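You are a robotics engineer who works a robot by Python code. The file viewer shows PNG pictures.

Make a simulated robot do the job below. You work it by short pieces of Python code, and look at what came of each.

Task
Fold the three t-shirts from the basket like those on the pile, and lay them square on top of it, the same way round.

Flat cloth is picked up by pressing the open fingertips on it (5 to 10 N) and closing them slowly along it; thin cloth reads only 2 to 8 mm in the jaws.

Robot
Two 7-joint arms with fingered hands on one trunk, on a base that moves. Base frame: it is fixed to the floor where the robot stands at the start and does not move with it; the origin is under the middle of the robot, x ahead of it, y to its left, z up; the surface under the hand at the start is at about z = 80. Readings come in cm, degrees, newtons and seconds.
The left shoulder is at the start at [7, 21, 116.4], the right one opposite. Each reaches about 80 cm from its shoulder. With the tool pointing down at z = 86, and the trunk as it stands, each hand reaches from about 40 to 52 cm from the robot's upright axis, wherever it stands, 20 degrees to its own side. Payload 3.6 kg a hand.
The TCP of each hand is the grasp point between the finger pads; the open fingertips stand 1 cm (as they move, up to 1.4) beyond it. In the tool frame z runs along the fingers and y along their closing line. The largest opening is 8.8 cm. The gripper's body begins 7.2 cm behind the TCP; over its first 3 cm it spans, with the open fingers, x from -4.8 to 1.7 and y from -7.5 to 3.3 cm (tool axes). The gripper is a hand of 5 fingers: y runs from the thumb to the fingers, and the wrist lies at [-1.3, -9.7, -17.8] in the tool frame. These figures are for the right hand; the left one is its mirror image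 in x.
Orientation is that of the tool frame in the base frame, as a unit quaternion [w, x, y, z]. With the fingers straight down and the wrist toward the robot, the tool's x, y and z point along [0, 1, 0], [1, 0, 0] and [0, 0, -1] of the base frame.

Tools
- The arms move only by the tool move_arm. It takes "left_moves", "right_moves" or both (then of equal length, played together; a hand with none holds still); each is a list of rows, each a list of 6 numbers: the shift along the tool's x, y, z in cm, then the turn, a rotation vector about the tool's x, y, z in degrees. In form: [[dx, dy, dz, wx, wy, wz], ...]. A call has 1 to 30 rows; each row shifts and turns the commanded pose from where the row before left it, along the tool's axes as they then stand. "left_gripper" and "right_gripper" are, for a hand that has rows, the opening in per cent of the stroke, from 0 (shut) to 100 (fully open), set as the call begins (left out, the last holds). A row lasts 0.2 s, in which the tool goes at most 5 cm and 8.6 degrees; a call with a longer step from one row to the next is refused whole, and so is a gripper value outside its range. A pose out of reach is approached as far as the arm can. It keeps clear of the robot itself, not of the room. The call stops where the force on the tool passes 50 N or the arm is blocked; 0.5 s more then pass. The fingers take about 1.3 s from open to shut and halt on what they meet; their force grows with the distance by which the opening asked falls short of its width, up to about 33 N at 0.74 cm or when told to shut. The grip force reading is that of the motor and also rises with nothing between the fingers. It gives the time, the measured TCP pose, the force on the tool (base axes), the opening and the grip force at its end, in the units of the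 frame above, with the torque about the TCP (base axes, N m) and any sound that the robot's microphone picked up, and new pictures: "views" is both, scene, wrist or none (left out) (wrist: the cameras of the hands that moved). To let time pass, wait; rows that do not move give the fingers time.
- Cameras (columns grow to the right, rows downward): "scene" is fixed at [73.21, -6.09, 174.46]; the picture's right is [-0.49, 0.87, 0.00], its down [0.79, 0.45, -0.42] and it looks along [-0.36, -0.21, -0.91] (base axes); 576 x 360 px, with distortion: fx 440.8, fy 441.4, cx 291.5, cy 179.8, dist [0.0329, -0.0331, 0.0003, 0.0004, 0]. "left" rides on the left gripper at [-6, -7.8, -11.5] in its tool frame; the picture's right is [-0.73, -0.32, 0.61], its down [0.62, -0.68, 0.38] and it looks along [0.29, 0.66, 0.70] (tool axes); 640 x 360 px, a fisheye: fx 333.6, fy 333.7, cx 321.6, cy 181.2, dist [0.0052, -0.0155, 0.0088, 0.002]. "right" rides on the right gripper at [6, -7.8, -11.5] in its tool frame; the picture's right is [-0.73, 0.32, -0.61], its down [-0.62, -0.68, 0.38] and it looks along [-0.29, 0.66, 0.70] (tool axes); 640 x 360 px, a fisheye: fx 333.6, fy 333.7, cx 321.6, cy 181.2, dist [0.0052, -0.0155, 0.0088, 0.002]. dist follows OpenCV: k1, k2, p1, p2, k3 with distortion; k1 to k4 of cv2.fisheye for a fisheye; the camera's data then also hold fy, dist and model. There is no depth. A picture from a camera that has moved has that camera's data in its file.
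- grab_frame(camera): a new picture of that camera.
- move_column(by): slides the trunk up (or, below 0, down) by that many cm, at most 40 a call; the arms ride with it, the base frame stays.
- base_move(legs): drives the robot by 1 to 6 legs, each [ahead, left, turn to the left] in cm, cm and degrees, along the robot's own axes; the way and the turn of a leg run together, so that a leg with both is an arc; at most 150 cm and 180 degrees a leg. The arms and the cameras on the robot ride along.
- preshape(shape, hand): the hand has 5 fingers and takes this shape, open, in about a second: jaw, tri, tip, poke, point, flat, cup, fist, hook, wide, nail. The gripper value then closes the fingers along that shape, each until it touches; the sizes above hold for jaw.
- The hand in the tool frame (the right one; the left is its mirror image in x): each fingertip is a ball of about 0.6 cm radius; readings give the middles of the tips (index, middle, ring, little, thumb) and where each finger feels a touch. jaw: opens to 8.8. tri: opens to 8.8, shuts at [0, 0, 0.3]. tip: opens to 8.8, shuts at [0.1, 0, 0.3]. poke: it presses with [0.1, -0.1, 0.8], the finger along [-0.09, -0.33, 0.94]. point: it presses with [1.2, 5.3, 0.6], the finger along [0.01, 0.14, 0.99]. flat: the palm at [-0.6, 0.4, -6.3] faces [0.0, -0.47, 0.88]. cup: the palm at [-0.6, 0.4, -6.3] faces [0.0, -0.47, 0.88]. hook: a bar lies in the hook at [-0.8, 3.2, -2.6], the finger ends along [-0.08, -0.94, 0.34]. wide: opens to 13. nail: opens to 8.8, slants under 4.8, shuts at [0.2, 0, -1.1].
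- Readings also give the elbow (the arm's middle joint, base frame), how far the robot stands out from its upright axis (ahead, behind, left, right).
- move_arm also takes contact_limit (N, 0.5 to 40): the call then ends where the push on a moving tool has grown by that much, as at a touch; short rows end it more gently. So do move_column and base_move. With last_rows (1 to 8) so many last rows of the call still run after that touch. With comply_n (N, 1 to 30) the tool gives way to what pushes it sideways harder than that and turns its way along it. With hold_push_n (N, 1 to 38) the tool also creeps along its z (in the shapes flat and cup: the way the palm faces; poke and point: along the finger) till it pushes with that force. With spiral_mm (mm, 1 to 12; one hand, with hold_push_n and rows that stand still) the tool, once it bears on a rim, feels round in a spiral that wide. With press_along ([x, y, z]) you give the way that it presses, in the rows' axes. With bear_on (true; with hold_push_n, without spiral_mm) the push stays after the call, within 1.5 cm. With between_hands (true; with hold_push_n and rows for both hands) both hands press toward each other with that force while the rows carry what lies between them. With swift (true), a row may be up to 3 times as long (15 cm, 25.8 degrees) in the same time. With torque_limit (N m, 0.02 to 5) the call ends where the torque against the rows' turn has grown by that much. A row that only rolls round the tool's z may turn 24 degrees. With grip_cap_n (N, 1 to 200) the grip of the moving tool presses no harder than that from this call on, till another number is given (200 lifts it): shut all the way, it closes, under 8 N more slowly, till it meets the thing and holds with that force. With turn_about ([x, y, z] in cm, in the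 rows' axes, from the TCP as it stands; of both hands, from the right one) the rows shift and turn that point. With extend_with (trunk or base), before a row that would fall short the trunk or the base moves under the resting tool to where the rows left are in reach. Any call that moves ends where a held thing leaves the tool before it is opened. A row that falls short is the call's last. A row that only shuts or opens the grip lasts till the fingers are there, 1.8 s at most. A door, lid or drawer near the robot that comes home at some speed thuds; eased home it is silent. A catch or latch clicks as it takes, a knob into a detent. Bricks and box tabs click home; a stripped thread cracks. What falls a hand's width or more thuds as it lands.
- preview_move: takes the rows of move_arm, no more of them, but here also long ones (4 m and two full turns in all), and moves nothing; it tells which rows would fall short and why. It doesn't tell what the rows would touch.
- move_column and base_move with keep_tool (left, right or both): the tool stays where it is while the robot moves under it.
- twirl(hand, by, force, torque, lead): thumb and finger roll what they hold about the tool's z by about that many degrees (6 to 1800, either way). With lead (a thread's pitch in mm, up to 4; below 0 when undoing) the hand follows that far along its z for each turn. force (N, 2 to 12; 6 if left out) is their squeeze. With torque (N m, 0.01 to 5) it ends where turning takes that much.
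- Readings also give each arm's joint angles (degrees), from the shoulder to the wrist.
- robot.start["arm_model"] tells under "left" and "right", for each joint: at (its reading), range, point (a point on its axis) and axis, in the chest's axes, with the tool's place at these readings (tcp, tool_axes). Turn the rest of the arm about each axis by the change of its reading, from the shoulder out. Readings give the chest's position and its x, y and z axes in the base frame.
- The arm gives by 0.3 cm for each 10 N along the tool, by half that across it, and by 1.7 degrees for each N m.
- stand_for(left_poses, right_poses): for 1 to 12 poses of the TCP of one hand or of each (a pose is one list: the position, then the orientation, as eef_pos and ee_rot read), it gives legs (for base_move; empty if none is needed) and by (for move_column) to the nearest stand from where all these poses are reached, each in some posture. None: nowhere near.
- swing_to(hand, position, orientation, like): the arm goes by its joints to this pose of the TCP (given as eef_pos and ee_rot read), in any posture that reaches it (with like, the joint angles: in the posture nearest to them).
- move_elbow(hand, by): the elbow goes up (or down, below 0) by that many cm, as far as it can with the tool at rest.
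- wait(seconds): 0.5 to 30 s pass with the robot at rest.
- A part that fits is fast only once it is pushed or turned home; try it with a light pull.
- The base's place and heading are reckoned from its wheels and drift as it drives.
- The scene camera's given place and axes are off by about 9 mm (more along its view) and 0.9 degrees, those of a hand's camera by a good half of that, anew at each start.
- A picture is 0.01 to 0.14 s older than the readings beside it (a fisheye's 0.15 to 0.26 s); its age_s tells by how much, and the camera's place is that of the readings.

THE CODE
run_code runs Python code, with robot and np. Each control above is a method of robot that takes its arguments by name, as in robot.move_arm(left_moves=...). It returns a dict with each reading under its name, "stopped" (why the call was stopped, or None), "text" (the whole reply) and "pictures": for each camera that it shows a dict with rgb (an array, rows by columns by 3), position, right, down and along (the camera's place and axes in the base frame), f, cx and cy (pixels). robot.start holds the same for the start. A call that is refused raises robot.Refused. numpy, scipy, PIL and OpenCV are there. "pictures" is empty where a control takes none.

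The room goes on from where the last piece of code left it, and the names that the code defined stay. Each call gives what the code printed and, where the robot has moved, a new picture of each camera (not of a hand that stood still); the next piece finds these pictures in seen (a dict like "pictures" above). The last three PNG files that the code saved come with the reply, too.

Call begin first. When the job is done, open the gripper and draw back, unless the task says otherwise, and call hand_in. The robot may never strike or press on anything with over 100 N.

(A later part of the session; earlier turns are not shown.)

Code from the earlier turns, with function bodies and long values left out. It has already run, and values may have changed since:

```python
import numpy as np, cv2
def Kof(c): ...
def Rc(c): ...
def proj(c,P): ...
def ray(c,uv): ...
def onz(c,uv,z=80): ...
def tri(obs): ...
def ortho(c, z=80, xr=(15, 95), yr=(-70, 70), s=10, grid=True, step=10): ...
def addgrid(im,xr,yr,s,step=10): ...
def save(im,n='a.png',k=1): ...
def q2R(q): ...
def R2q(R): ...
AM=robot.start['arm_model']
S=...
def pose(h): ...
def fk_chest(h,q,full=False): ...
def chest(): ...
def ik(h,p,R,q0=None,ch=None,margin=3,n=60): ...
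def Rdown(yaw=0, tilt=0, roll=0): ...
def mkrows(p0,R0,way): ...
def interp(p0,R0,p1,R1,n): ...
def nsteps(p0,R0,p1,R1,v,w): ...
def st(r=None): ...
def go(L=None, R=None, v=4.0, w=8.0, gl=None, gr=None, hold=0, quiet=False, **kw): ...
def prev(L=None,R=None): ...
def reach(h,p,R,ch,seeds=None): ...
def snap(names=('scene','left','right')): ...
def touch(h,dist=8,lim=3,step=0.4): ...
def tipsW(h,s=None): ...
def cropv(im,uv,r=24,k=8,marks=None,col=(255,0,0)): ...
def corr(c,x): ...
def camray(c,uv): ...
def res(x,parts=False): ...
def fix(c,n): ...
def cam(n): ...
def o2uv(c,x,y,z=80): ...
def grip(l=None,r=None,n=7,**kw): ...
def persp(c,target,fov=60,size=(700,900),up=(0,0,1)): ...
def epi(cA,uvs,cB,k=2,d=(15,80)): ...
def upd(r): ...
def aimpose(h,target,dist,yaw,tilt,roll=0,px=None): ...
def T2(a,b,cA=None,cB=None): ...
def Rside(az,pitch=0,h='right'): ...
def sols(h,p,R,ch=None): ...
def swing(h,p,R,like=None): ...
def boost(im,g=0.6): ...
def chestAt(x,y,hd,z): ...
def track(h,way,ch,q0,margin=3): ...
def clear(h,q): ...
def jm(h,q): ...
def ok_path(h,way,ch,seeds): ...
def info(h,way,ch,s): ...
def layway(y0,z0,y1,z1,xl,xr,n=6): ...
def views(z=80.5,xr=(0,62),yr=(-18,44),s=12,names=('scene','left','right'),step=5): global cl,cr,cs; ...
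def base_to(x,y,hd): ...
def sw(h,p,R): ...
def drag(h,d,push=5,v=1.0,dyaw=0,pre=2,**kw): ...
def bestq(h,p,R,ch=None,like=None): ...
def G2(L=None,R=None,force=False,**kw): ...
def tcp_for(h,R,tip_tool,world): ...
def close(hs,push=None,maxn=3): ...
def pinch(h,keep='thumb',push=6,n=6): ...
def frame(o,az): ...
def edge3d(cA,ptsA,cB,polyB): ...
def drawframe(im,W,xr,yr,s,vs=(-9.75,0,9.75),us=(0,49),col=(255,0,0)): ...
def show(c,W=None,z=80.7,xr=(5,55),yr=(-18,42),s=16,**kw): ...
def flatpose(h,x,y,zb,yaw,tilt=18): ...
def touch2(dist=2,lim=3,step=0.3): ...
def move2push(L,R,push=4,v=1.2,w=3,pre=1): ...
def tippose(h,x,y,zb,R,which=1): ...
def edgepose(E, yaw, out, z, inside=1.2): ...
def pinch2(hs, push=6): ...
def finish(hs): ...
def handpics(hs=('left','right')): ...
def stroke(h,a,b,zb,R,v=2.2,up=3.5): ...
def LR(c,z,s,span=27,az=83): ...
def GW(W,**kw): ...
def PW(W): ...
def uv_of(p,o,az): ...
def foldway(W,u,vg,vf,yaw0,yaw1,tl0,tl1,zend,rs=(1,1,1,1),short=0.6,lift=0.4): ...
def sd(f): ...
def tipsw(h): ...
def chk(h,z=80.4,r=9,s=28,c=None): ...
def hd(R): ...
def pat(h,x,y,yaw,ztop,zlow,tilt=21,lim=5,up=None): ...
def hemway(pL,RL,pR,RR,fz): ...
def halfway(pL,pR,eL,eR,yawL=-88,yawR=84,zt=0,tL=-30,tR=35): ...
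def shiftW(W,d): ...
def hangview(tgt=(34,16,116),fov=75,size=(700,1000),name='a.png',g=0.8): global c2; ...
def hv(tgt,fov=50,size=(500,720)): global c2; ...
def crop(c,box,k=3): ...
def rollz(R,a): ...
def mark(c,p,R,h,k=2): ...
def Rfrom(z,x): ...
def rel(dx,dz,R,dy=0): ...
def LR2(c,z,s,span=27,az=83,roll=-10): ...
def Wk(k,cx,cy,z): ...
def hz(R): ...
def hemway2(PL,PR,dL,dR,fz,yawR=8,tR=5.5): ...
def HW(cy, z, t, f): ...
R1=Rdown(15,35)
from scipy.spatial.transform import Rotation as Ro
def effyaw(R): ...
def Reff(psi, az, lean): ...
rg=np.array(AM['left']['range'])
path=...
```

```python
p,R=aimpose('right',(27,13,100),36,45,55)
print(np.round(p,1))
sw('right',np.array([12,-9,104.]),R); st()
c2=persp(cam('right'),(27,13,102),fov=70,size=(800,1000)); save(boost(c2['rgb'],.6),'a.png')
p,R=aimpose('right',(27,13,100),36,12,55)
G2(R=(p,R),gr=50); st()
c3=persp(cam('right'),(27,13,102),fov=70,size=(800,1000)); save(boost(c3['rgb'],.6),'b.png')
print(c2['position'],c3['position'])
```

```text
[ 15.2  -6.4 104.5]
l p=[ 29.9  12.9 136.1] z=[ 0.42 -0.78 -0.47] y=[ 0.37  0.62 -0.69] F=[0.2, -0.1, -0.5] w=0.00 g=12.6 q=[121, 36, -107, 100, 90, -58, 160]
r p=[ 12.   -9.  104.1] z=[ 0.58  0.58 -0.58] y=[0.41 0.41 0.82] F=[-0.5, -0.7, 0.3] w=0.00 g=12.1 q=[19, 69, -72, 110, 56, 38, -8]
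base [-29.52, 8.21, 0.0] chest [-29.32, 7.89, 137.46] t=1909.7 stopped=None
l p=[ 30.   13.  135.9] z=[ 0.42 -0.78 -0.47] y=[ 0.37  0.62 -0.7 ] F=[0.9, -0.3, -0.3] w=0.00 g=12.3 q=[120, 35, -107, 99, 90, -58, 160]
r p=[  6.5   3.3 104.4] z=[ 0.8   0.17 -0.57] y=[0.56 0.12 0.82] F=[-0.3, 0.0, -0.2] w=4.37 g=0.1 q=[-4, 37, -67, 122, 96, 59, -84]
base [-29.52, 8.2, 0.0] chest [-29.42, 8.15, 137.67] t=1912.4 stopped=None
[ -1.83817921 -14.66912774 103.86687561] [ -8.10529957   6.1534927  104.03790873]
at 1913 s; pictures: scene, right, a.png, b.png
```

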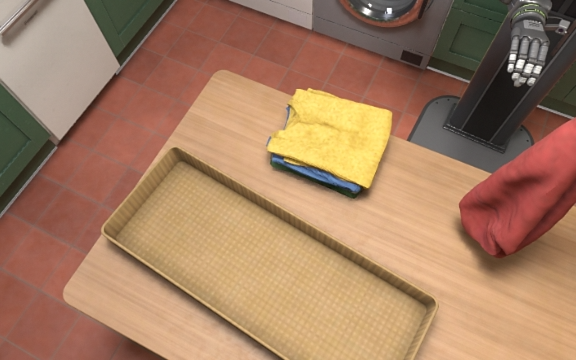

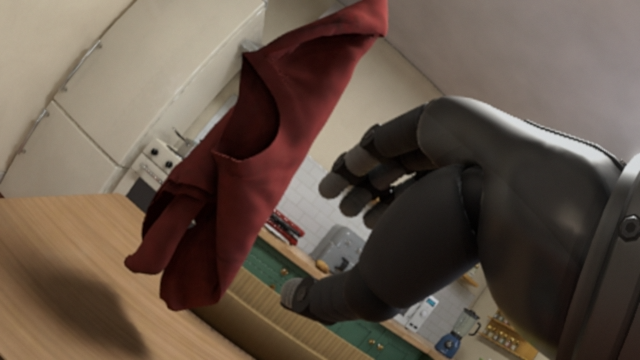

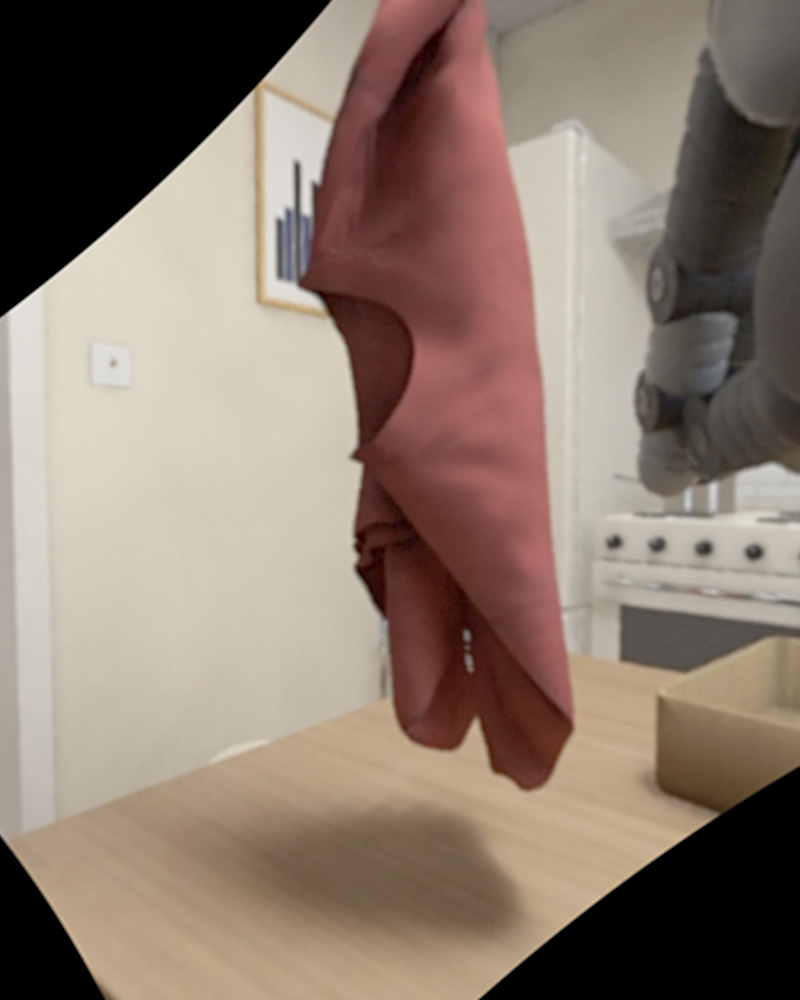

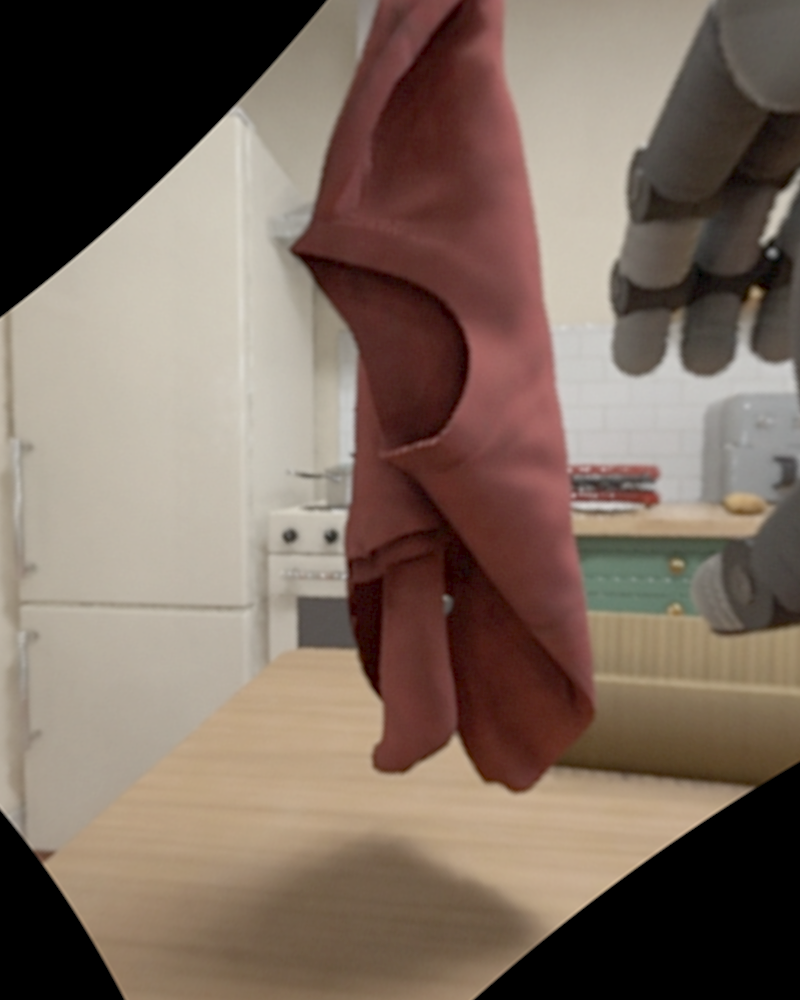

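```python
G=np.zeros(3)
NA=T2((300,284),(291,248)); NB=T2((352,457),(380,453)); CB=T2((573,722),(593,713))
H1=T2((357,548),(350,560))
print('neck',np.linalg.norm(NA-NB),'seam',np.linalg.norm(NB-CB))
im=np.hstack([c2['rgb'][400:800,300:620],c3['rgb'][400:800,300:620]])
save(boost(im,.45),'a.png',2.2)
```

```text
[ 23.5  17.4 113.9] d=117.6 [array([0.5, 3.7]), array([ 0. , -4.6])]
[ 23.6  13.3 104.3] d=107.8 [array([-0. ,  0.5]), array([ 0. , -0.6])]
[29.3  3.3 91.1] d=95.7 [array([-0.2,  2.3]), array([-0.2, -2.2])]
[25.8 15.3 99.1] d=103.6 [array([-0.1,  1.2]), array([ 0. , -1.4])]
neck 10.381610489762517 seam 17.531472337459004
at 1913 s; pictures: a.png
```

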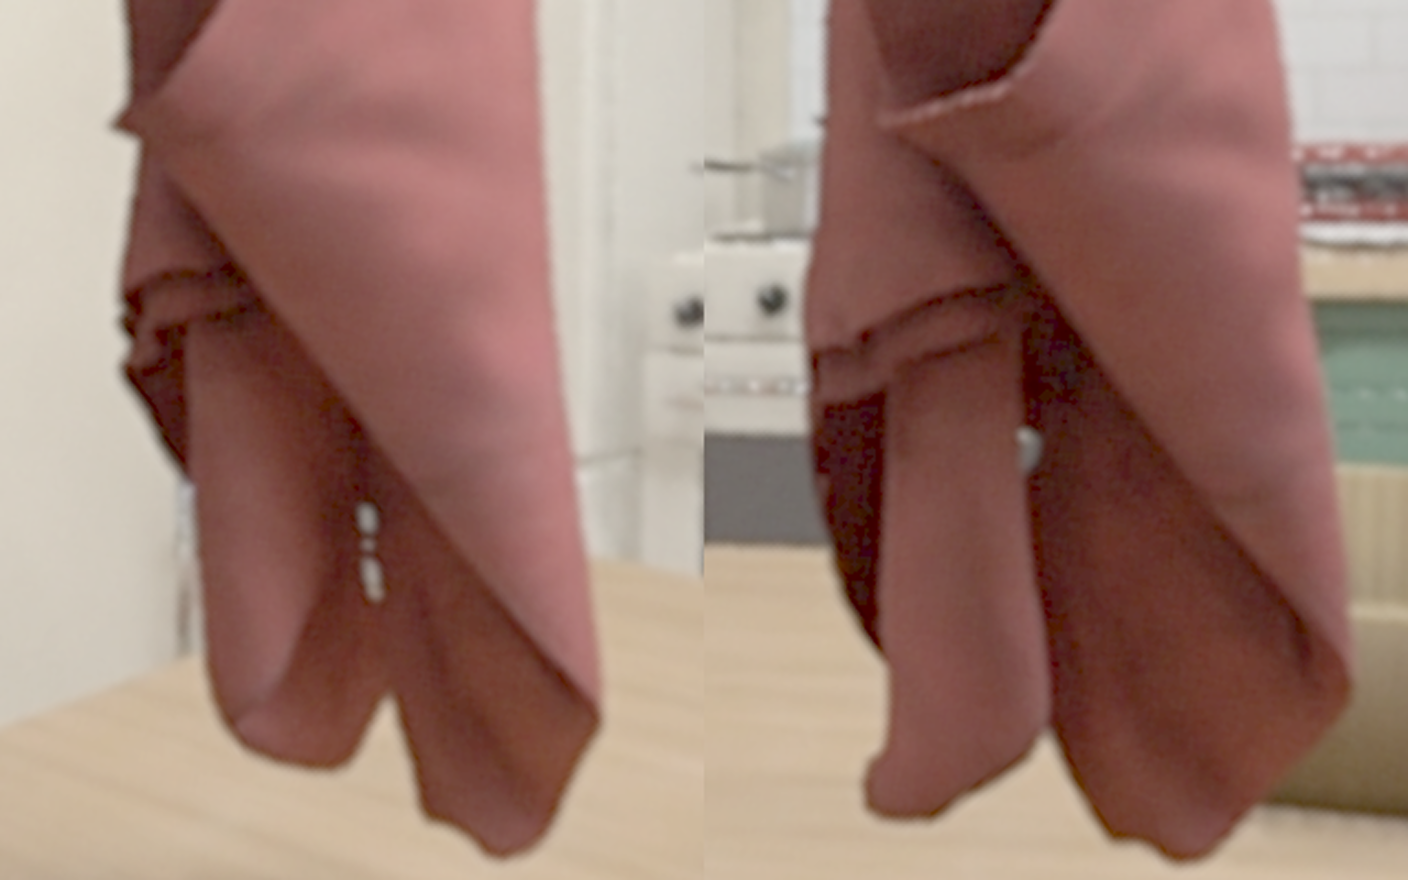

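```python
ptsA=[(378,480),(398,508),(417,535),(440,563),(465,592),(488,621),(510,648),(540,684)]
polyB=[(380,453),(415,478),(452,532),(490,578),(540,640),(593,713)]
E=edge3d(c2,ptsA,c3,polyB)
for e in E: print(np.round(e,1),round(float(np.linalg.norm(e-NB)),1))
pl,Rl=pose('left')
def marg(h,q):
    rg=np.array(AM[h]['range']); return np.minimum(q-rg[:,0],rg[:,1]-q).min()
Tg=np.array([26.3,8.6,98.])
for dx,dy in ((0,0),(0,12),(0,22),(6,22),(6,32),(12,32)):
    off=np.array([-dx,-dy,0.])
    ql=bestq('left',pl+off,Rl,like=S['left_joint angles'])
    o=[]
    for az in (-15,-30,-45):
        b=None
        for pit in (-10,10,30):
            q=bestq('right',Tg+off,Rside(az,pit,'right'))
            if q is not None and (b is None or marg('right',q)>b[0]): b=(round(marg('right',q)),pit,[int(v) for v in q])
        o.append((az,b))
    print(dx,dy,None if ql is None else [int(v) for v in ql],o)
```

```text
[ 24.   11.7 103.2] 2.0
[ 24.6  10.8 101.8] 3.7
[ 25.    9.9 100.4] 5.4
[25.6  8.9 99. ] 7.2
[26.4  7.8 97.5] 9.1
[26.8  6.7 96.1] 11.0
[27.5  5.8 94.8] 12.7
[28.4  4.7 93. ] 15.0
0 0 [120, 34, -107, 98, 89, -58, 159] [(-15, None), (-30, None), (-45, None)]
0 12 [118, 15, -104, 87, 88, -59, 169] [(-15, (3, 10, [14, -20, -15, 52, 79, 75, 8])), (-30, None), (-45, None)]
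0 22 [112, -2, -97, 69, 84, -65, 169] [(-15, (4, 30, [10, -3, -19, 79, 114, 77, -25])), (-30, (3, 10, [19, -18, 0, 51, 76, 78, 10])), (-45, None)]
6 22 None [(-15, (3, 10, [0, 0, -26, 81, 97, 77, 0])), (-30, (3, 10, [4, -18, -6, 69, 77, 78, 5])), (-45, None)]
6 32 None [(-15, (4, 10, [0, 17, -27, 86, 112, 76, 3])), (-30, (3, 30, [3, -5, -4, 88, 109, 77, -27])), (-45, (3, 10, [13, -18, 12, 63, 74, 78, 7]))]
12 32 None [(-15, (4, -10, [-8, 11, -20, 79, 83, 76, 31])), (-30, (8, 30, [-8, -10, -1, 100, 105, 73, -29])), (-45, (3, 10, [0, -18, 6, 79, 77, 78, 4]))]
at 1913 s; pictures: none, as the robot has not moved
```

```python
print(S['trunk travel left (down, up)'])
q0=np.array(S['left_joint angles'])
res=[]
for dz in (0,-5):
  for (x,y) in ((30,13),(30,5),(26,8),(34,8)):
    for psi in (100,115,130):
        for az in (-90,-70,-50,-30):
            for lean in (25,40,55):
                q,e=ik('left',np.array([x,y,136.+dz]),Reff(psi,az,lean),q0)
                if e<0.2 and q[5]<0: res.append((psi,round(marg('left',q)),dz,x,y,az,lean,[int(v) for v in q]))
res.sort(reverse=True)
for psi in (130,115,100):
    for r_ in [r for r in res if r[0]==psi][:5]: print(r_)
```

```text
[-91.1, 2.9]
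(130, 4, -5, 30, 13, -50, 55, [134, 15, -138, 84, 143, -52, 168])
(130, 3, 0, 34, 8, -50, 55, [125, 7, -125, 60, 137, -68, 169])
(130, 3, 0, 30, 13, -50, 55, [135, 16, -133, 79, 141, -61, 168])
(130, 3, 0, 30, 13, -50, 40, [135, 2, -143, 62, 154, -78, 160])
(130, 3, 0, 30, 13, -70, 55, [128, 14, -134, 61, 159, -78, 150])
(115, 6, -5, 30, 5, -70, 55, [110, 14, -102, 67, 119, -74, 163])
(115, 5, -5, 30, 13, -70, 55, [111, 26, -104, 74, 120, -75, 158])
(115, 4, -5, 26, 8, -50, 40, [137, 1, -137, 81, 139, -64, 168])
(115, 3, 0, 34, 8, -30, 40, [130, -10, -140, 51, 135, -78, 163])
(115, 3, 0, 34, 8, -50, 55, [123, 11, -116, 67, 118, -68, 169])
(100, 12, -5, 30, 5, -70, 55, [112, 16, -104, 75, 110, -69, 159])
(100, 11, -5, 30, 13, -70, 55, [113, 28, -105, 82, 111, -69, 153])
(100, 10, -5, 34, 8, -70, 55, [110, 15, -104, 64, 112, -71, 149])
(100, 8, 0, 26, 8, -70, 55, [119, 24, -102, 86, 113, -73, 162])
(100, 7, -5, 26, 8, -70, 55, [115, 25, -104, 90, 109, -67, 165])
at 1913 s; pictures: none, as the robot has not moved
```

```python
path=[(np.array([30,13,135.5]),Reff(100,-58,57)),(np.array([30,13,135.]),Reff(122,-54,55))]
print(prev(L=path).split('\n')[0])
G2(L=path,w=4,v=2,force=True); st()
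upd(robot.wait(seconds=2))
c3=persp(cam('right'),(27,13,102),fov=70,size=(800,1000)); save(boost(c3['rgb'],.6),'b.png')
p,R=aimpose('right',(27,13,100),36,45,55)
G2(R=(np.array([12,-9,104.]),R)); st()
c2=persp(cam('right'),(27,13,102),fov=70,size=(800,1000)); save(boost(c2['rgb'],.6),'a.png')
```

```text
every row is in reach
l p=[ 30.2  12.7 135. ] z=[ 0.48 -0.67 -0.57] y=[-0.27  0.51 -0.82] F=[-0.1, -0.8, -0.5] w=0.00 g=11.8 q=[126, 24, -116, 82, 122, -68, 172]
r p=[  6.4   3.2 104.6] z=[ 0.8   0.17 -0.57] y=[0.56 0.12 0.82] F=[-0.1, 0.9, -0.7] w=4.37 g=0.1 q=[-4, 37, -67, 122, 96, 59, -85]
base [-29.52, 8.21, 0.0] chest [-29.42, 8.18, 137.66] t=1917.1 stopped=None
l p=[ 29.9  12.8 135.1] z=[ 0.48 -0.66 -0.57] y=[-0.27  0.5  -0.82] F=[-0.1, 1.0, -1.0] w=0.00 g=11.8 q=[126, 24, -116, 82, 122, -68, 172]
r p=[ 12.1  -9.2 103.8] z=[ 0.58  0.58 -0.57] y=[0.4  0.41 0.82] F=[-0.5, -0.3, -0.2] w=4.37 g=0.0 q=[19, 68, -72, 109, 55, 38, -8]
base [-29.52, 8.21, 0.0] chest [-29.21, 8.1, 137.57] t=1920.7 stopped=None
at 1921 s; pictures: scene, right, left, b.png, a.png
```

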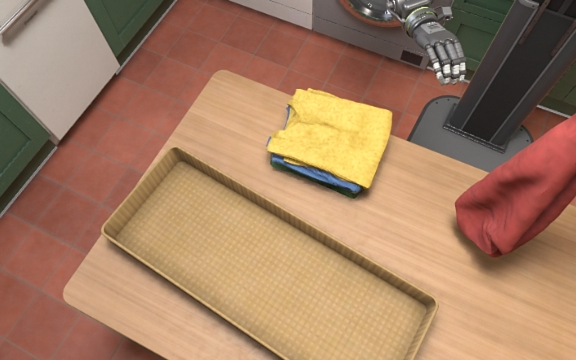

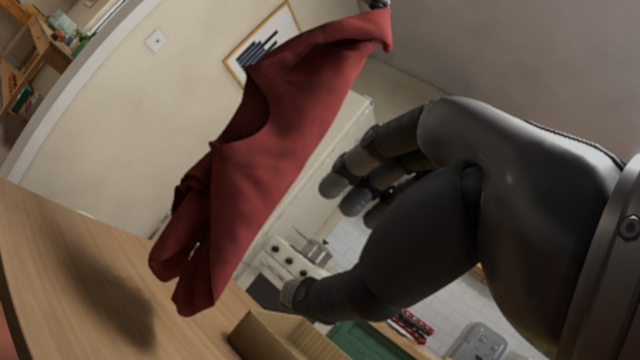

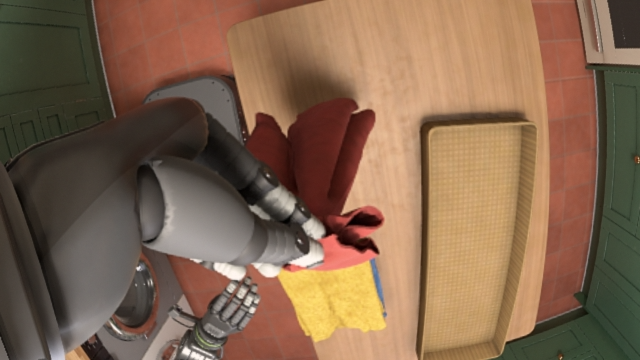

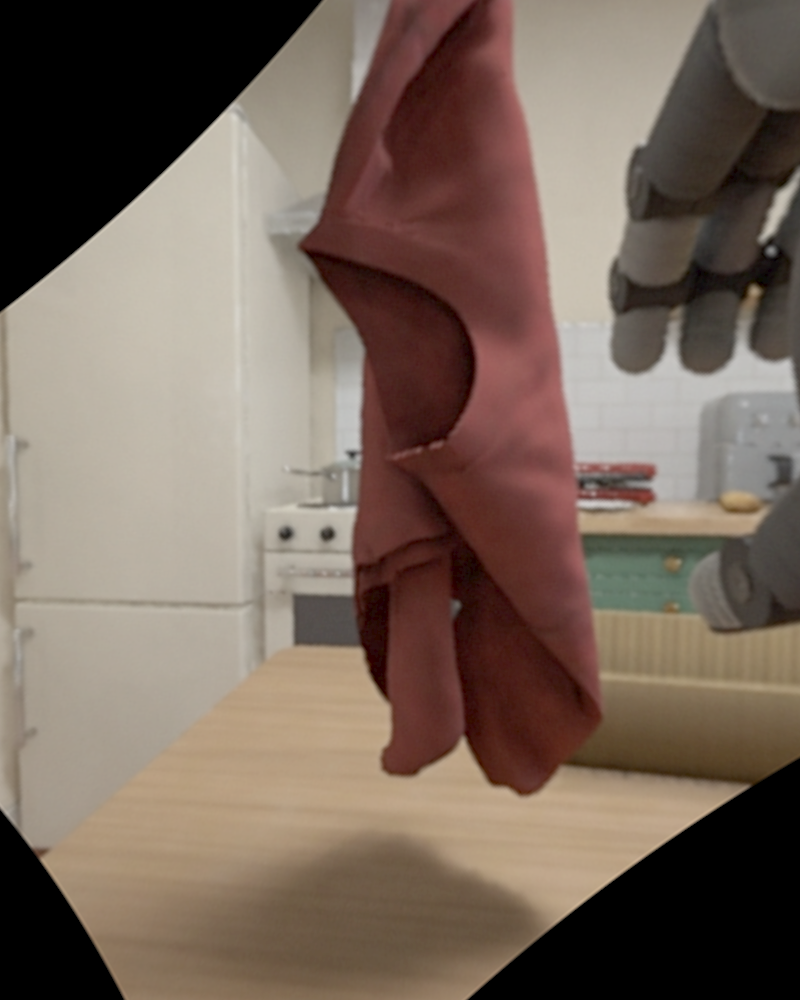

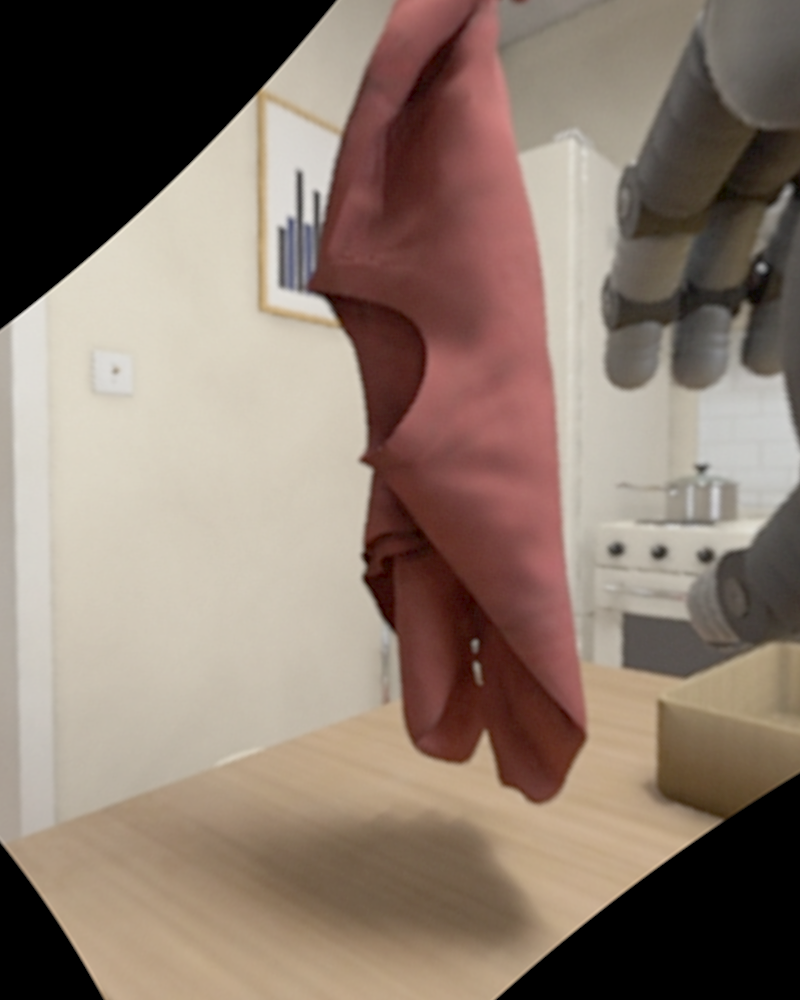

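```python
NB=T2((360,461),(389,458)); CB=T2((586,737),(601,718))
ptsA=[(387,483),(408,513),(428,543),(450,572),(474,602),(497,632),(520,660),(550,698)]
polyB=[(389,458),(424,483),(460,537),(498,583),(548,645),(601,718)]
E=edge3d(c2,ptsA,c3,polyB)
for e in E: print(np.round(e,1),round(float(np.linalg.norm(e-NB)),1))
ed=(E[5]-E[2]); ed/=np.linalg.norm(ed)
nf=np.cross(ed,[0,0,1.]); nf/=np.linalg.norm(nf); nf*=np.sign(-nf[0])
nin=np.cross(nf,ed); nin*=np.sign(nin[2]); print(ed,nf,nin)
Tg=(E[3]+E[4])/2
def Rapp(az,pit,extra=0):
    z=np.array([np.cos(np.radians(az))*np.cos(np.radians(pit)),np.sin(np.radians(az))*np.cos(np.radians(pit)),-np.sin(np.radians(pit))])
    y=np.cross(z,ed); y/=np.linalg.norm(y); y*=np.sign(y@nf)
    y=Ro.from_rotvec(z*np.radians(extra)).as_matrix()@y
    return np.array([np.cross(y,z),y,z]).T
for dz in (0,-12,-24):
  for dx,dy in ((0,0),(0,10),(0,20),(8,20)):
    off=np.array([-dx,-dy,-dz*1.])
    bl=None
    for az in (-90,-70,-50):
        for lean in (60,80,100):
            q,e=ik('left',pose('left')[0]+off,Reff(80,az,lean),q0)
            if e<0.2 and (bl is None or marg('left',q)>bl[0]): bl=(round(marg('left',q)),az,lean)
    br=None
    for az in (-35,-20,-5,10):
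        for pit in (-25,-10,5):
            R=Rapp(az,pit); sc=R[:,2]@nin
            if br is not None and sc<br[0]: continue
            q=bestq('right',Tg+off,R)
            if q is not None: br=(round(sc,2),az,pit,round(marg('right',q)),[int(v) for v in q])
    print(dz,dx,dy,bl,br)
```

```text
[ 23.9  12.9 104.1] d=107.6 [array([-0. ,  0.3]), array([ 0. , -0.3])]
[29.7  2.9 90.5] d=95.3 [array([ 0.1, -0.7]), array([0.1, 0.7])]
[ 24.4  11.4 103. ] 1.9
[ 25.   10.4 101.4] 3.8
[25.4  9.4 99.9] 5.6
[25.7  8.3 98.5] 7.5
[26.4  7.2 97.1] 9.4
[26.8  6.1 95.7] 11.2
[27.5  5.2 94.3] 12.9
[28.3  4.1 92.5] 15.2
[ 0.25659809 -0.58793223 -0.76713305] [-0.91651318 -0.40000448  0.        ] [ 0.30685666 -0.70308755  0.64148803]
0 0 0 (24, -90, 100) (np.float64(0.12), 10, 5, 7, [17, -16, -30, 33, 50, 74, 7])
0 0 10 (32, -90, 100) (np.float64(0.31), -5, 5, 3, [14, -10, -26, 42, 59, 77, 2])
0 0 20 (37, -90, 100) (np.float64(0.47), -20, 5, 3, [15, -11, -8, 44, 55, 78, 3])
0 8 20 (26, -90, 100) (np.float64(0.47), -5, -10, 3, [0, -9, -2, 53, 30, 78, 28])
-12 0 0 (25, -70, 80) (np.float64(0.31), -5, 5, 3, [10, -20, -30, 64, 59, 73, -22])
-12 0 10 (25, -90, 100) (np.float64(0.47), -5, -10, 3, [11, -6, -30, 66, 58, 78, -4])
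-12 0 20 (28, -90, 100) (np.float64(0.63), -20, -10, 3, [11, -8, -14, 68, 56, 78, -1])
-12 8 20 (24, -90, 100) (np.float64(0.63), -20, -10, 3, [-4, -6, -17, 85, 54, 78, -4])
-24 0 0 (25, -70, 100) (np.float64(0.47), -5, -10, 3, [13, -20, -32, 76, 53, 72, -23])
-24 0 10 (15, -70, 80) (np.float64(0.63), -20, -10, 3, [14, -17, -24, 80, 56, 78, -24])
-24 0 20 (15, -70, 80) (np.float64(0.75), -20, -25, 3, [14, -4, -17, 80, 54, 78, -5])
-24 8 20 (26, -90, 100) (np.float64(0.76), -35, -10, 3, [1, -19, -14, 99, 52, 78, -23])
at 1921 s; pictures: none, as the robot has not moved
```

```python
G2(L=[(np.array([30,13,137.]),Reff(100,-62,62)),(np.array([30,13,140.]),Reff(82,-72,78))],w=4,v=2)
G2(R=((8,-10,108),Rdown(35,60)))
r=upd(robot.base_move(legs=[[2,19,0]],keep_tool='left')); st()
r=upd(robot.move_column(by=-16,keep_tool='both')); st()
c3=persp(cam('right'),(27,13,106),fov=75,size=(800,1000)); save(boost(c3['rgb'],.6),'b.png')
```

```text
l p=[ 30.2  12.7 139.9] z=[ 0.31 -0.93 -0.21] y=[ 0.36  0.32 -0.88] F=[0.4, -0.2, -0.4] w=0.00 g=11.7 q=[123, 12, -109, 85, 106, -40, 167]
r p=[ 10.    8.5 108.1] z=[ 0.71  0.5  -0.5 ] y=[0.41 0.29 0.86] F=[-0.3, 0.1, -0.3] w=4.37 g=0.1 q=[6, 75, -66, 123, 72, 48, -29]
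base [-27.59, 27.02, 0.0] chest [-27.43, 26.64, 137.52] t=1930.8 stopped=None
l p=[ 30.1  12.7 139.9] z=[ 0.3  -0.93 -0.21] y=[ 0.35  0.31 -0.88] F=[-0.1, -0.6, -1.3] w=0.00 g=12.1 q=[128, 8, -99, 68, 118, -56, 156]
r p=[ 10.1   8.6 108.2] z=[ 0.71  0.5  -0.5 ] y=[0.41 0.29 0.86] F=[1.1, 0.0, 0.2] w=4.37 g=0.1 q=[8, 91, -58, 143, 89, 45, -36]
base [-27.6, 27.01, 0.0] chest [-27.55, 26.71, 125.92] t=1933.3 stopped=None
at 1934 s; pictures: scene, right, left, b.png
```

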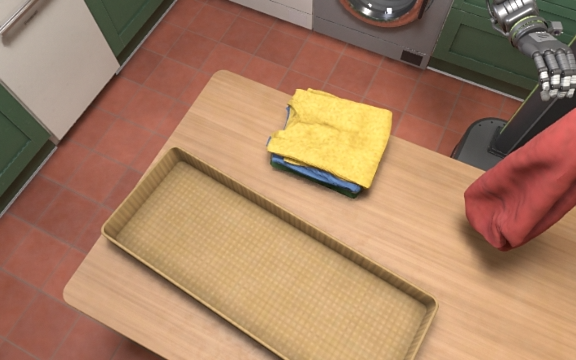

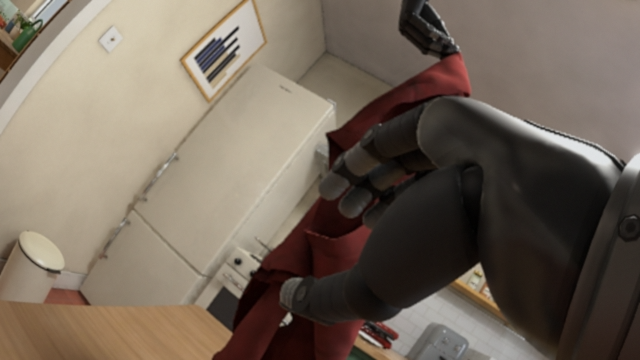

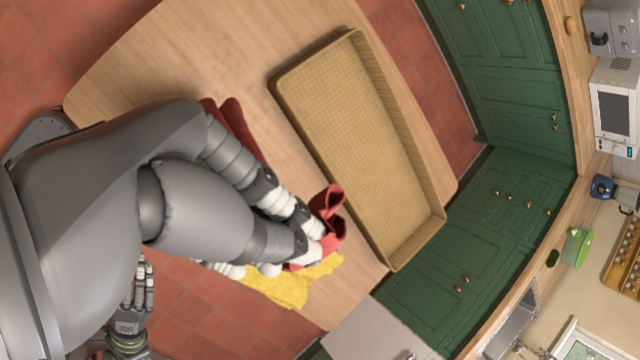

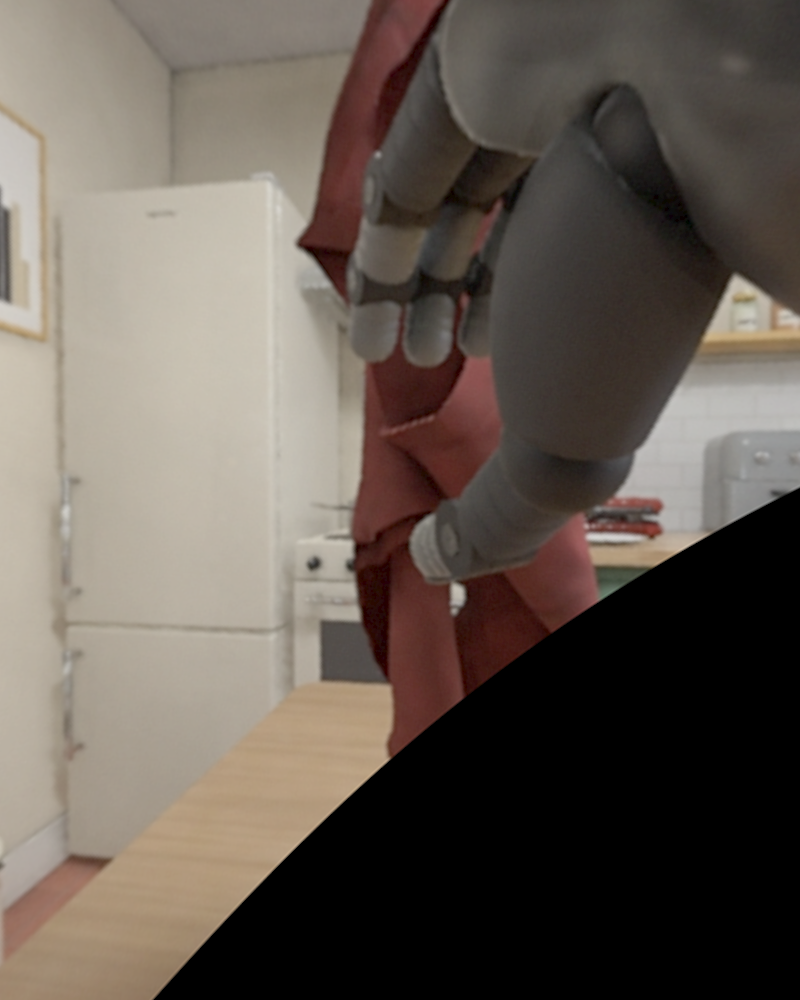

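```python
Tg=np.array([26,7.7,102.5])
for az in (-25,-15,-5):
    for pit in (-25,-15,-5):
      for ex in (0,-20,20):
        R=Rapp(az,pit,ex); sc=R[:,2]@nin
        q=bestq('right',Tg,R); q2=bestq('right',Tg-9*R[:,2],R)
        if q is not None and q2 is not None:
            print(az,pit,ex,round(sc,2),[int(v) for v in q],round(marg('right',q)),round(marg('right',q2)),'wrist',np.round(Tg-9*R[:,2]+R@[-1.3,-9.7,-17.8],0),'cam',np.round(Tg-9*R[:,2]+R@[6,-7.8,-11.5],0))
```

```text
-25 -5 0 0.63 [8, -10, -17, 82, 62, 78, -18] 3 3 wrist [ 6. 26. 95.] cam [ 11.  25. 102.]
-25 -5 -20 0.63 [7, -3, -22, 81, 58, 78, -31] 3 3 wrist [ 5. 24. 92.] cam [12. 25. 99.]
-15 -25 20 0.7 [9, -7, -18, 76, 59, 78, 16] 3 3 wrist [ 6. 23. 88.] cam [ 8. 21. 98.]
-15 -15 0 0.63 [8, -1, -23, 80, 60, 78, -6] 3 3 wrist [ 4. 21. 90.] cam [ 9. 22. 98.]
-15 -15 -20 0.63 [8, 2, -24, 77, 51, 78, -16] 3 3 wrist [ 4. 19. 88.] cam [10. 22. 95.]
-15 -15 20 0.63 [7, -2, -24, 85, 72, 78, 0] 3 3 wrist [ 4. 23. 93.] cam [  8.  22. 101.]
-15 -5 0 0.53 [7, 4, -30, 88, 74, 78, -22] 3 5 wrist [ 3. 22. 94.] cam [  9.  22. 102.]
-15 -5 -20 0.53 [1, -3, -16, 87, 50, 63, -24] 17 12 wrist [ 2. 19. 92.] cam [ 9. 22. 98.]
-15 -5 20 0.53 [7, 0, -27, 92, 82, 77, -13] 3 3 wrist [ 3. 23. 97.] cam [  8.  22. 105.]
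-5 -25 0 0.6 [9, 1, -22, 74, 51, 78, 9] 3 3 wrist [ 5. 17. 85.] cam [ 8. 19. 94.]
-5 -25 -20 0.6 [9, 0, -14, 69, 32, 78, 4] 3 3 wrist [ 6. 14. 83.] cam [10. 19. 91.]
-5 -25 20 0.6 [9, 4, -29, 81, 69, 77, 14] 3 3 wrist [ 4. 19. 88.] cam [ 7. 18. 97.]
-5 -15 0 0.52 [9, 11, -34, 85, 70, 77, -7] 3 3 wrist [ 3. 17. 89.] cam [ 7. 19. 98.]
-5 -15 -20 0.52 [9, 14, -35, 81, 60, 78, -16] 3 3 wrist [ 3. 14. 87.] cam [ 8. 19. 94.]
-5 -15 20 0.52 [0, -7, -14, 90, 60, 59, 6] 16 3 wrist [ 2. 19. 92.] cam [  6.  19. 101.]
-5 -5 0 0.42 [8, 16, -38, 94, 82, 76, -21] 5 3 wrist [ 1. 17. 94.] cam [  6.  19. 101.]
-5 -5 -20 0.42 [3, 13, -29, 91, 63, 65, -26] 16 15 wrist [ 1. 14. 91.] cam [ 7. 19. 98.]
-5 -5 20 0.42 [7, 12, -36, 98, 92, 77, -14] 4 4 wrist [ 1. 19. 96.] cam [  6.  19. 104.]
at 1934 s; pictures: none, as the robot has not moved
```

```python
Ra=Rapp(-15,-15,0)
pre=Tg-11*Ra[:,2]
tx=prev(R=[(np.array([10,9,103.]),Rapp(10,10,0)),(pre,Ra)]); print(tx.split('\n')[0])
if tx.startswith('every'):
    G2(R=[(np.array([10,9,103.]),Rapp(10,10,0)),(pre,Ra)],v=3,w=6)
else:
    sw('right',pre,Ra)
st(); print(S['right_elbow'])
cr=cam('right'); c3=persp(cr,Tg,fov=60,size=(900,900)); save(boost(c3['rgb'],.6),'b.png')
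```

```text
every row is in reach
l p=[ 30.   12.8 139.9] z=[ 0.31 -0.93 -0.21] y=[ 0.35  0.31 -0.88] F=[0.6, -0.6, 0.2] w=0.00 g=12.3 q=[128, 8, -99, 68, 117, -56, 156]
r p=[15.7 10.5 99.5] z=[ 0.93 -0.25  0.26] y=[-0.35 -0.79  0.5 ] F=[-0.5, 0.1, 0.5] w=4.37 g=0.0 q=[-11, -6, -23, 90, 48, 81, -2]
base [-27.6, 27.01, 0.0] chest [-27.5, 26.95, 126.12] t=1938.5 stopped=None
[-23.48, 10.52, 95.98]
at 1939 s; pictures: scene, right, b.png
```

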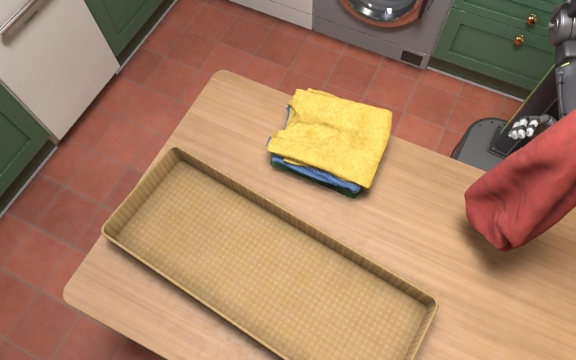

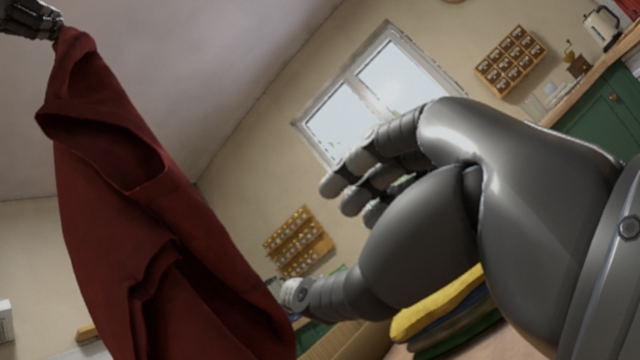

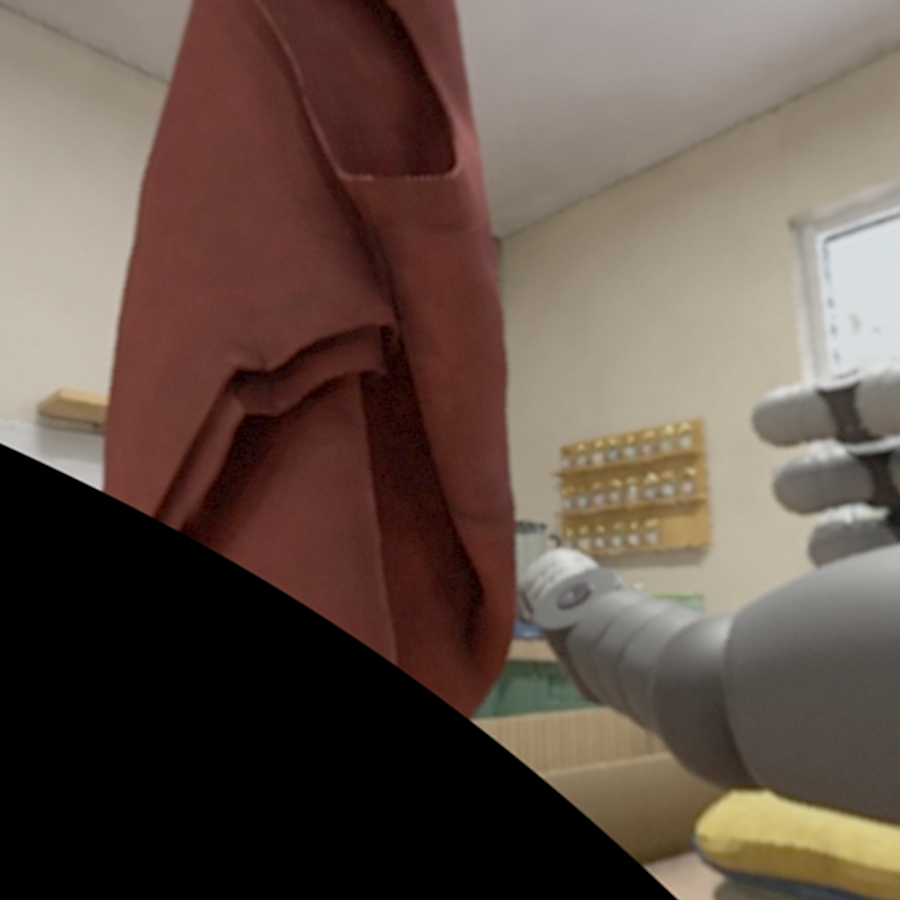

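```python
G2(R=(pre+np.array([-1,-14,1.]),Rapp(0,-10,0)),v=4); st()
c2=persp(cam('right'),Tg,fov=60,size=(900,900)); save(boost(c2['rgb'],.6),'a.png')
```

```text
l p=[ 30.2  12.7 140. ] z=[ 0.3  -0.93 -0.21] y=[ 0.35  0.31 -0.88] F=[0.1, 0.7, -0.8] w=0.00 g=12.2 q=[128, 8, -99, 68, 117, -55, 156]
r p=[ 14.5  -3.7 100.7] z=[0.98 0.   0.18] y=[-0.1  -0.81  0.58] F=[0.6, 0.6, -0.7] w=4.37 g=0.0 q=[-23, 19, -11, 108, 62, 61, 7]
base [-27.59, 27.01, 0.0] chest [-27.47, 26.92, 126.12] t=1940.4 stopped=None
at 1941 s; pictures: scene, right, a.png
```

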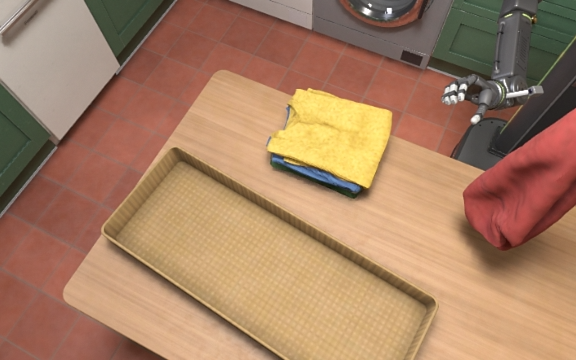

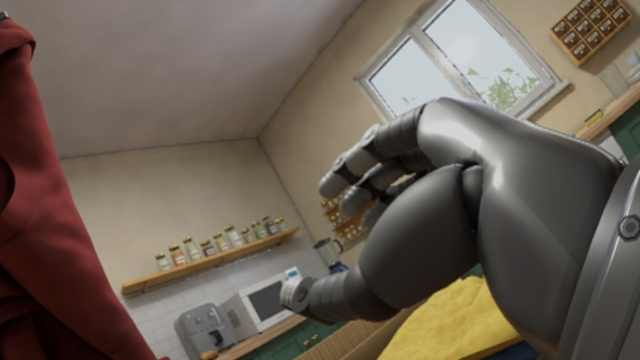

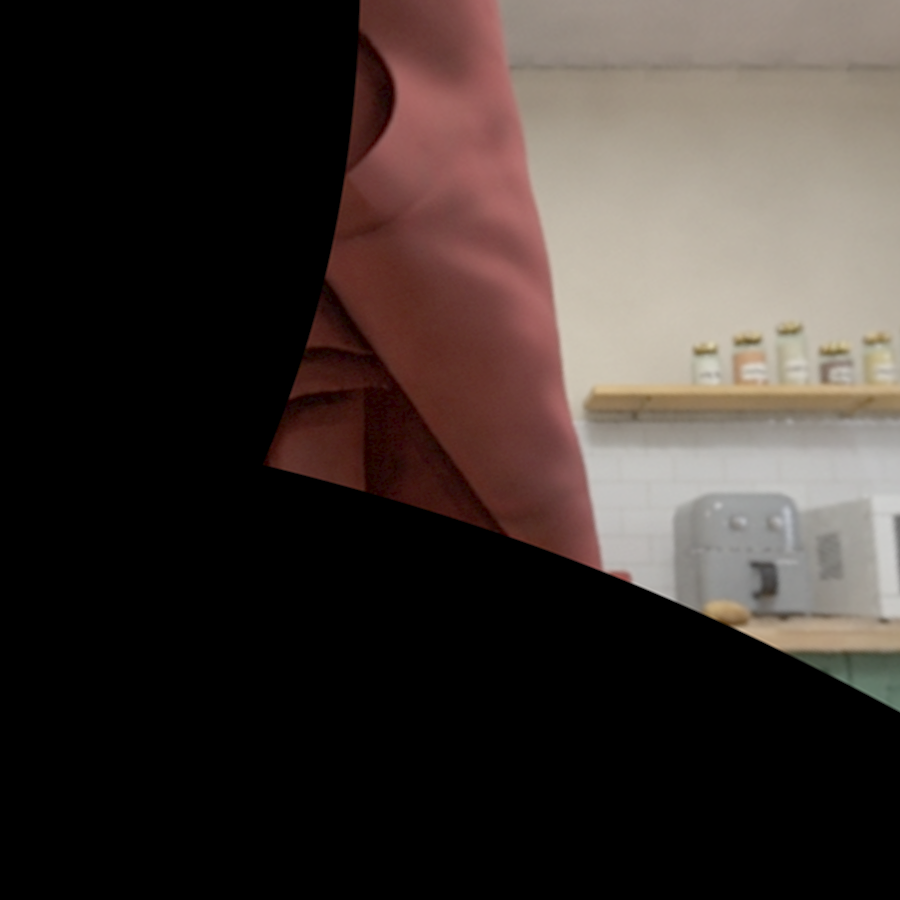

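```python
ptsA=[(326,279),(374,350),(415,410),(462,472),(509,533)]
polyB=[(343,176),(372,228),(392,290),(404,345),(417,395),(433,455),(452,515),(478,580)]
E2=edge3d(c2,ptsA,c3,polyB)
# neck corner: on its ray, 0 offset along the seam
d=(E2[-1]-E2[0]); d/=np.linalg.norm(d)
ra=ray(c3,(343,176))[0]; ts=np.linspace(15,35,400); P=np.array(c3['position'])+ts[:,None]*ra
dist=np.linalg.norm(np.cross(P-E2[0],d),axis=1); NB=P[np.argmin(dist)]; print('NB',NB.round(1),dist.min())
for e in E2: print(np.round(e,1),round(float(np.linalg.norm(e-NB)),1))
T2((365,392),(361,375)); T2((365,480),(372,480))
print(S['right_fingertips'])
```

```text
NB [ 24.3  12.9 109.2] 0.4188380737216443
[ 24.8  11.2 107.3] 2.5
[ 25.5   9.9 105.4] 5.0
[ 26.2   8.8 103.7] 7.1
[ 27.    7.4 102. ] 9.5
[ 27.6   6.  100.2] 11.8
[ 27.   10.4 104.6] d=108.5 [array([-0.3, -1.7]), array([-0.1,  1.7])]
[ 26.5  10.3 101.5] d=105.4 [array([0.6, 6.4]), array([ 0.2, -6.5])]
[[0.46, 2.75, 0.36], [-0.9, 2.77, 0.26], [-2.21, 2.9, 0.0], [-3.6, 2.96, -1.01], [-0.04, -2.97, 0.32]]
at 1941 s; pictures: none, as the robot has not moved
```

```python
Pe=np.array([27,7.4,102.]); Pt=Pe+2.2*nin
zt=Ra[:,2]
G2(R=[(Pt-0.8*nin-9*zt,Ra)],gr=40,v=4)
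G2(R=[(Pt-0.8*nin-3.5*zt,Ra)],v=1.5); st()
a=cam('right')['rgb'][60:,120:480]
G2(R=[(Pt-0.8*nin,Ra),(Pt,Ra)],v=0.8); st()
b=cam('right')['rgb'][60:,120:480]
save(boost(np.hstack([a,b]),.5),'a.png',2.2)
```

```text
l p=[ 30.1  12.8 140. ] z=[ 0.31 -0.93 -0.21] y=[ 0.35  0.31 -0.88] F=[0.2, -0.2, -1.5] w=0.00 g=11.8 q=[128, 8, -99, 69, 117, -55, 156]
r p=[ 24.2   7.5 102. ] z=[ 0.93 -0.25  0.26] y=[-0.35 -0.8   0.49] F=[0.7, 0.9, 0.1] w=3.57 g=0.1 q=[4, -2, -22, 84, 58, 77, -6]
base [-27.6, 27.01, 0.0] chest [-27.51, 26.98, 126.05] t=1944.0 stopped=None
l p=[ 30.1  12.8 140. ] z=[ 0.31 -0.93 -0.21] y=[ 0.35  0.31 -0.88] F=[0.5, -0.3, -1.0] w=0.00 g=11.8 q=[128, 8, -99, 69, 117, -55, 156]
r p=[ 27.6   5.8 103.5] z=[ 0.93 -0.24  0.26] y=[-0.35 -0.8   0.5 ] F=[-0.9, 0.8, -0.5] w=3.57 g=0.0 q=[9, -2, -19, 80, 60, 74, -5]
base [-27.6, 27.01, 0.0] chest [-27.51, 26.98, 126.05] t=1945.9 stopped=None
at 1946 s; pictures: scene, right, a.png
```

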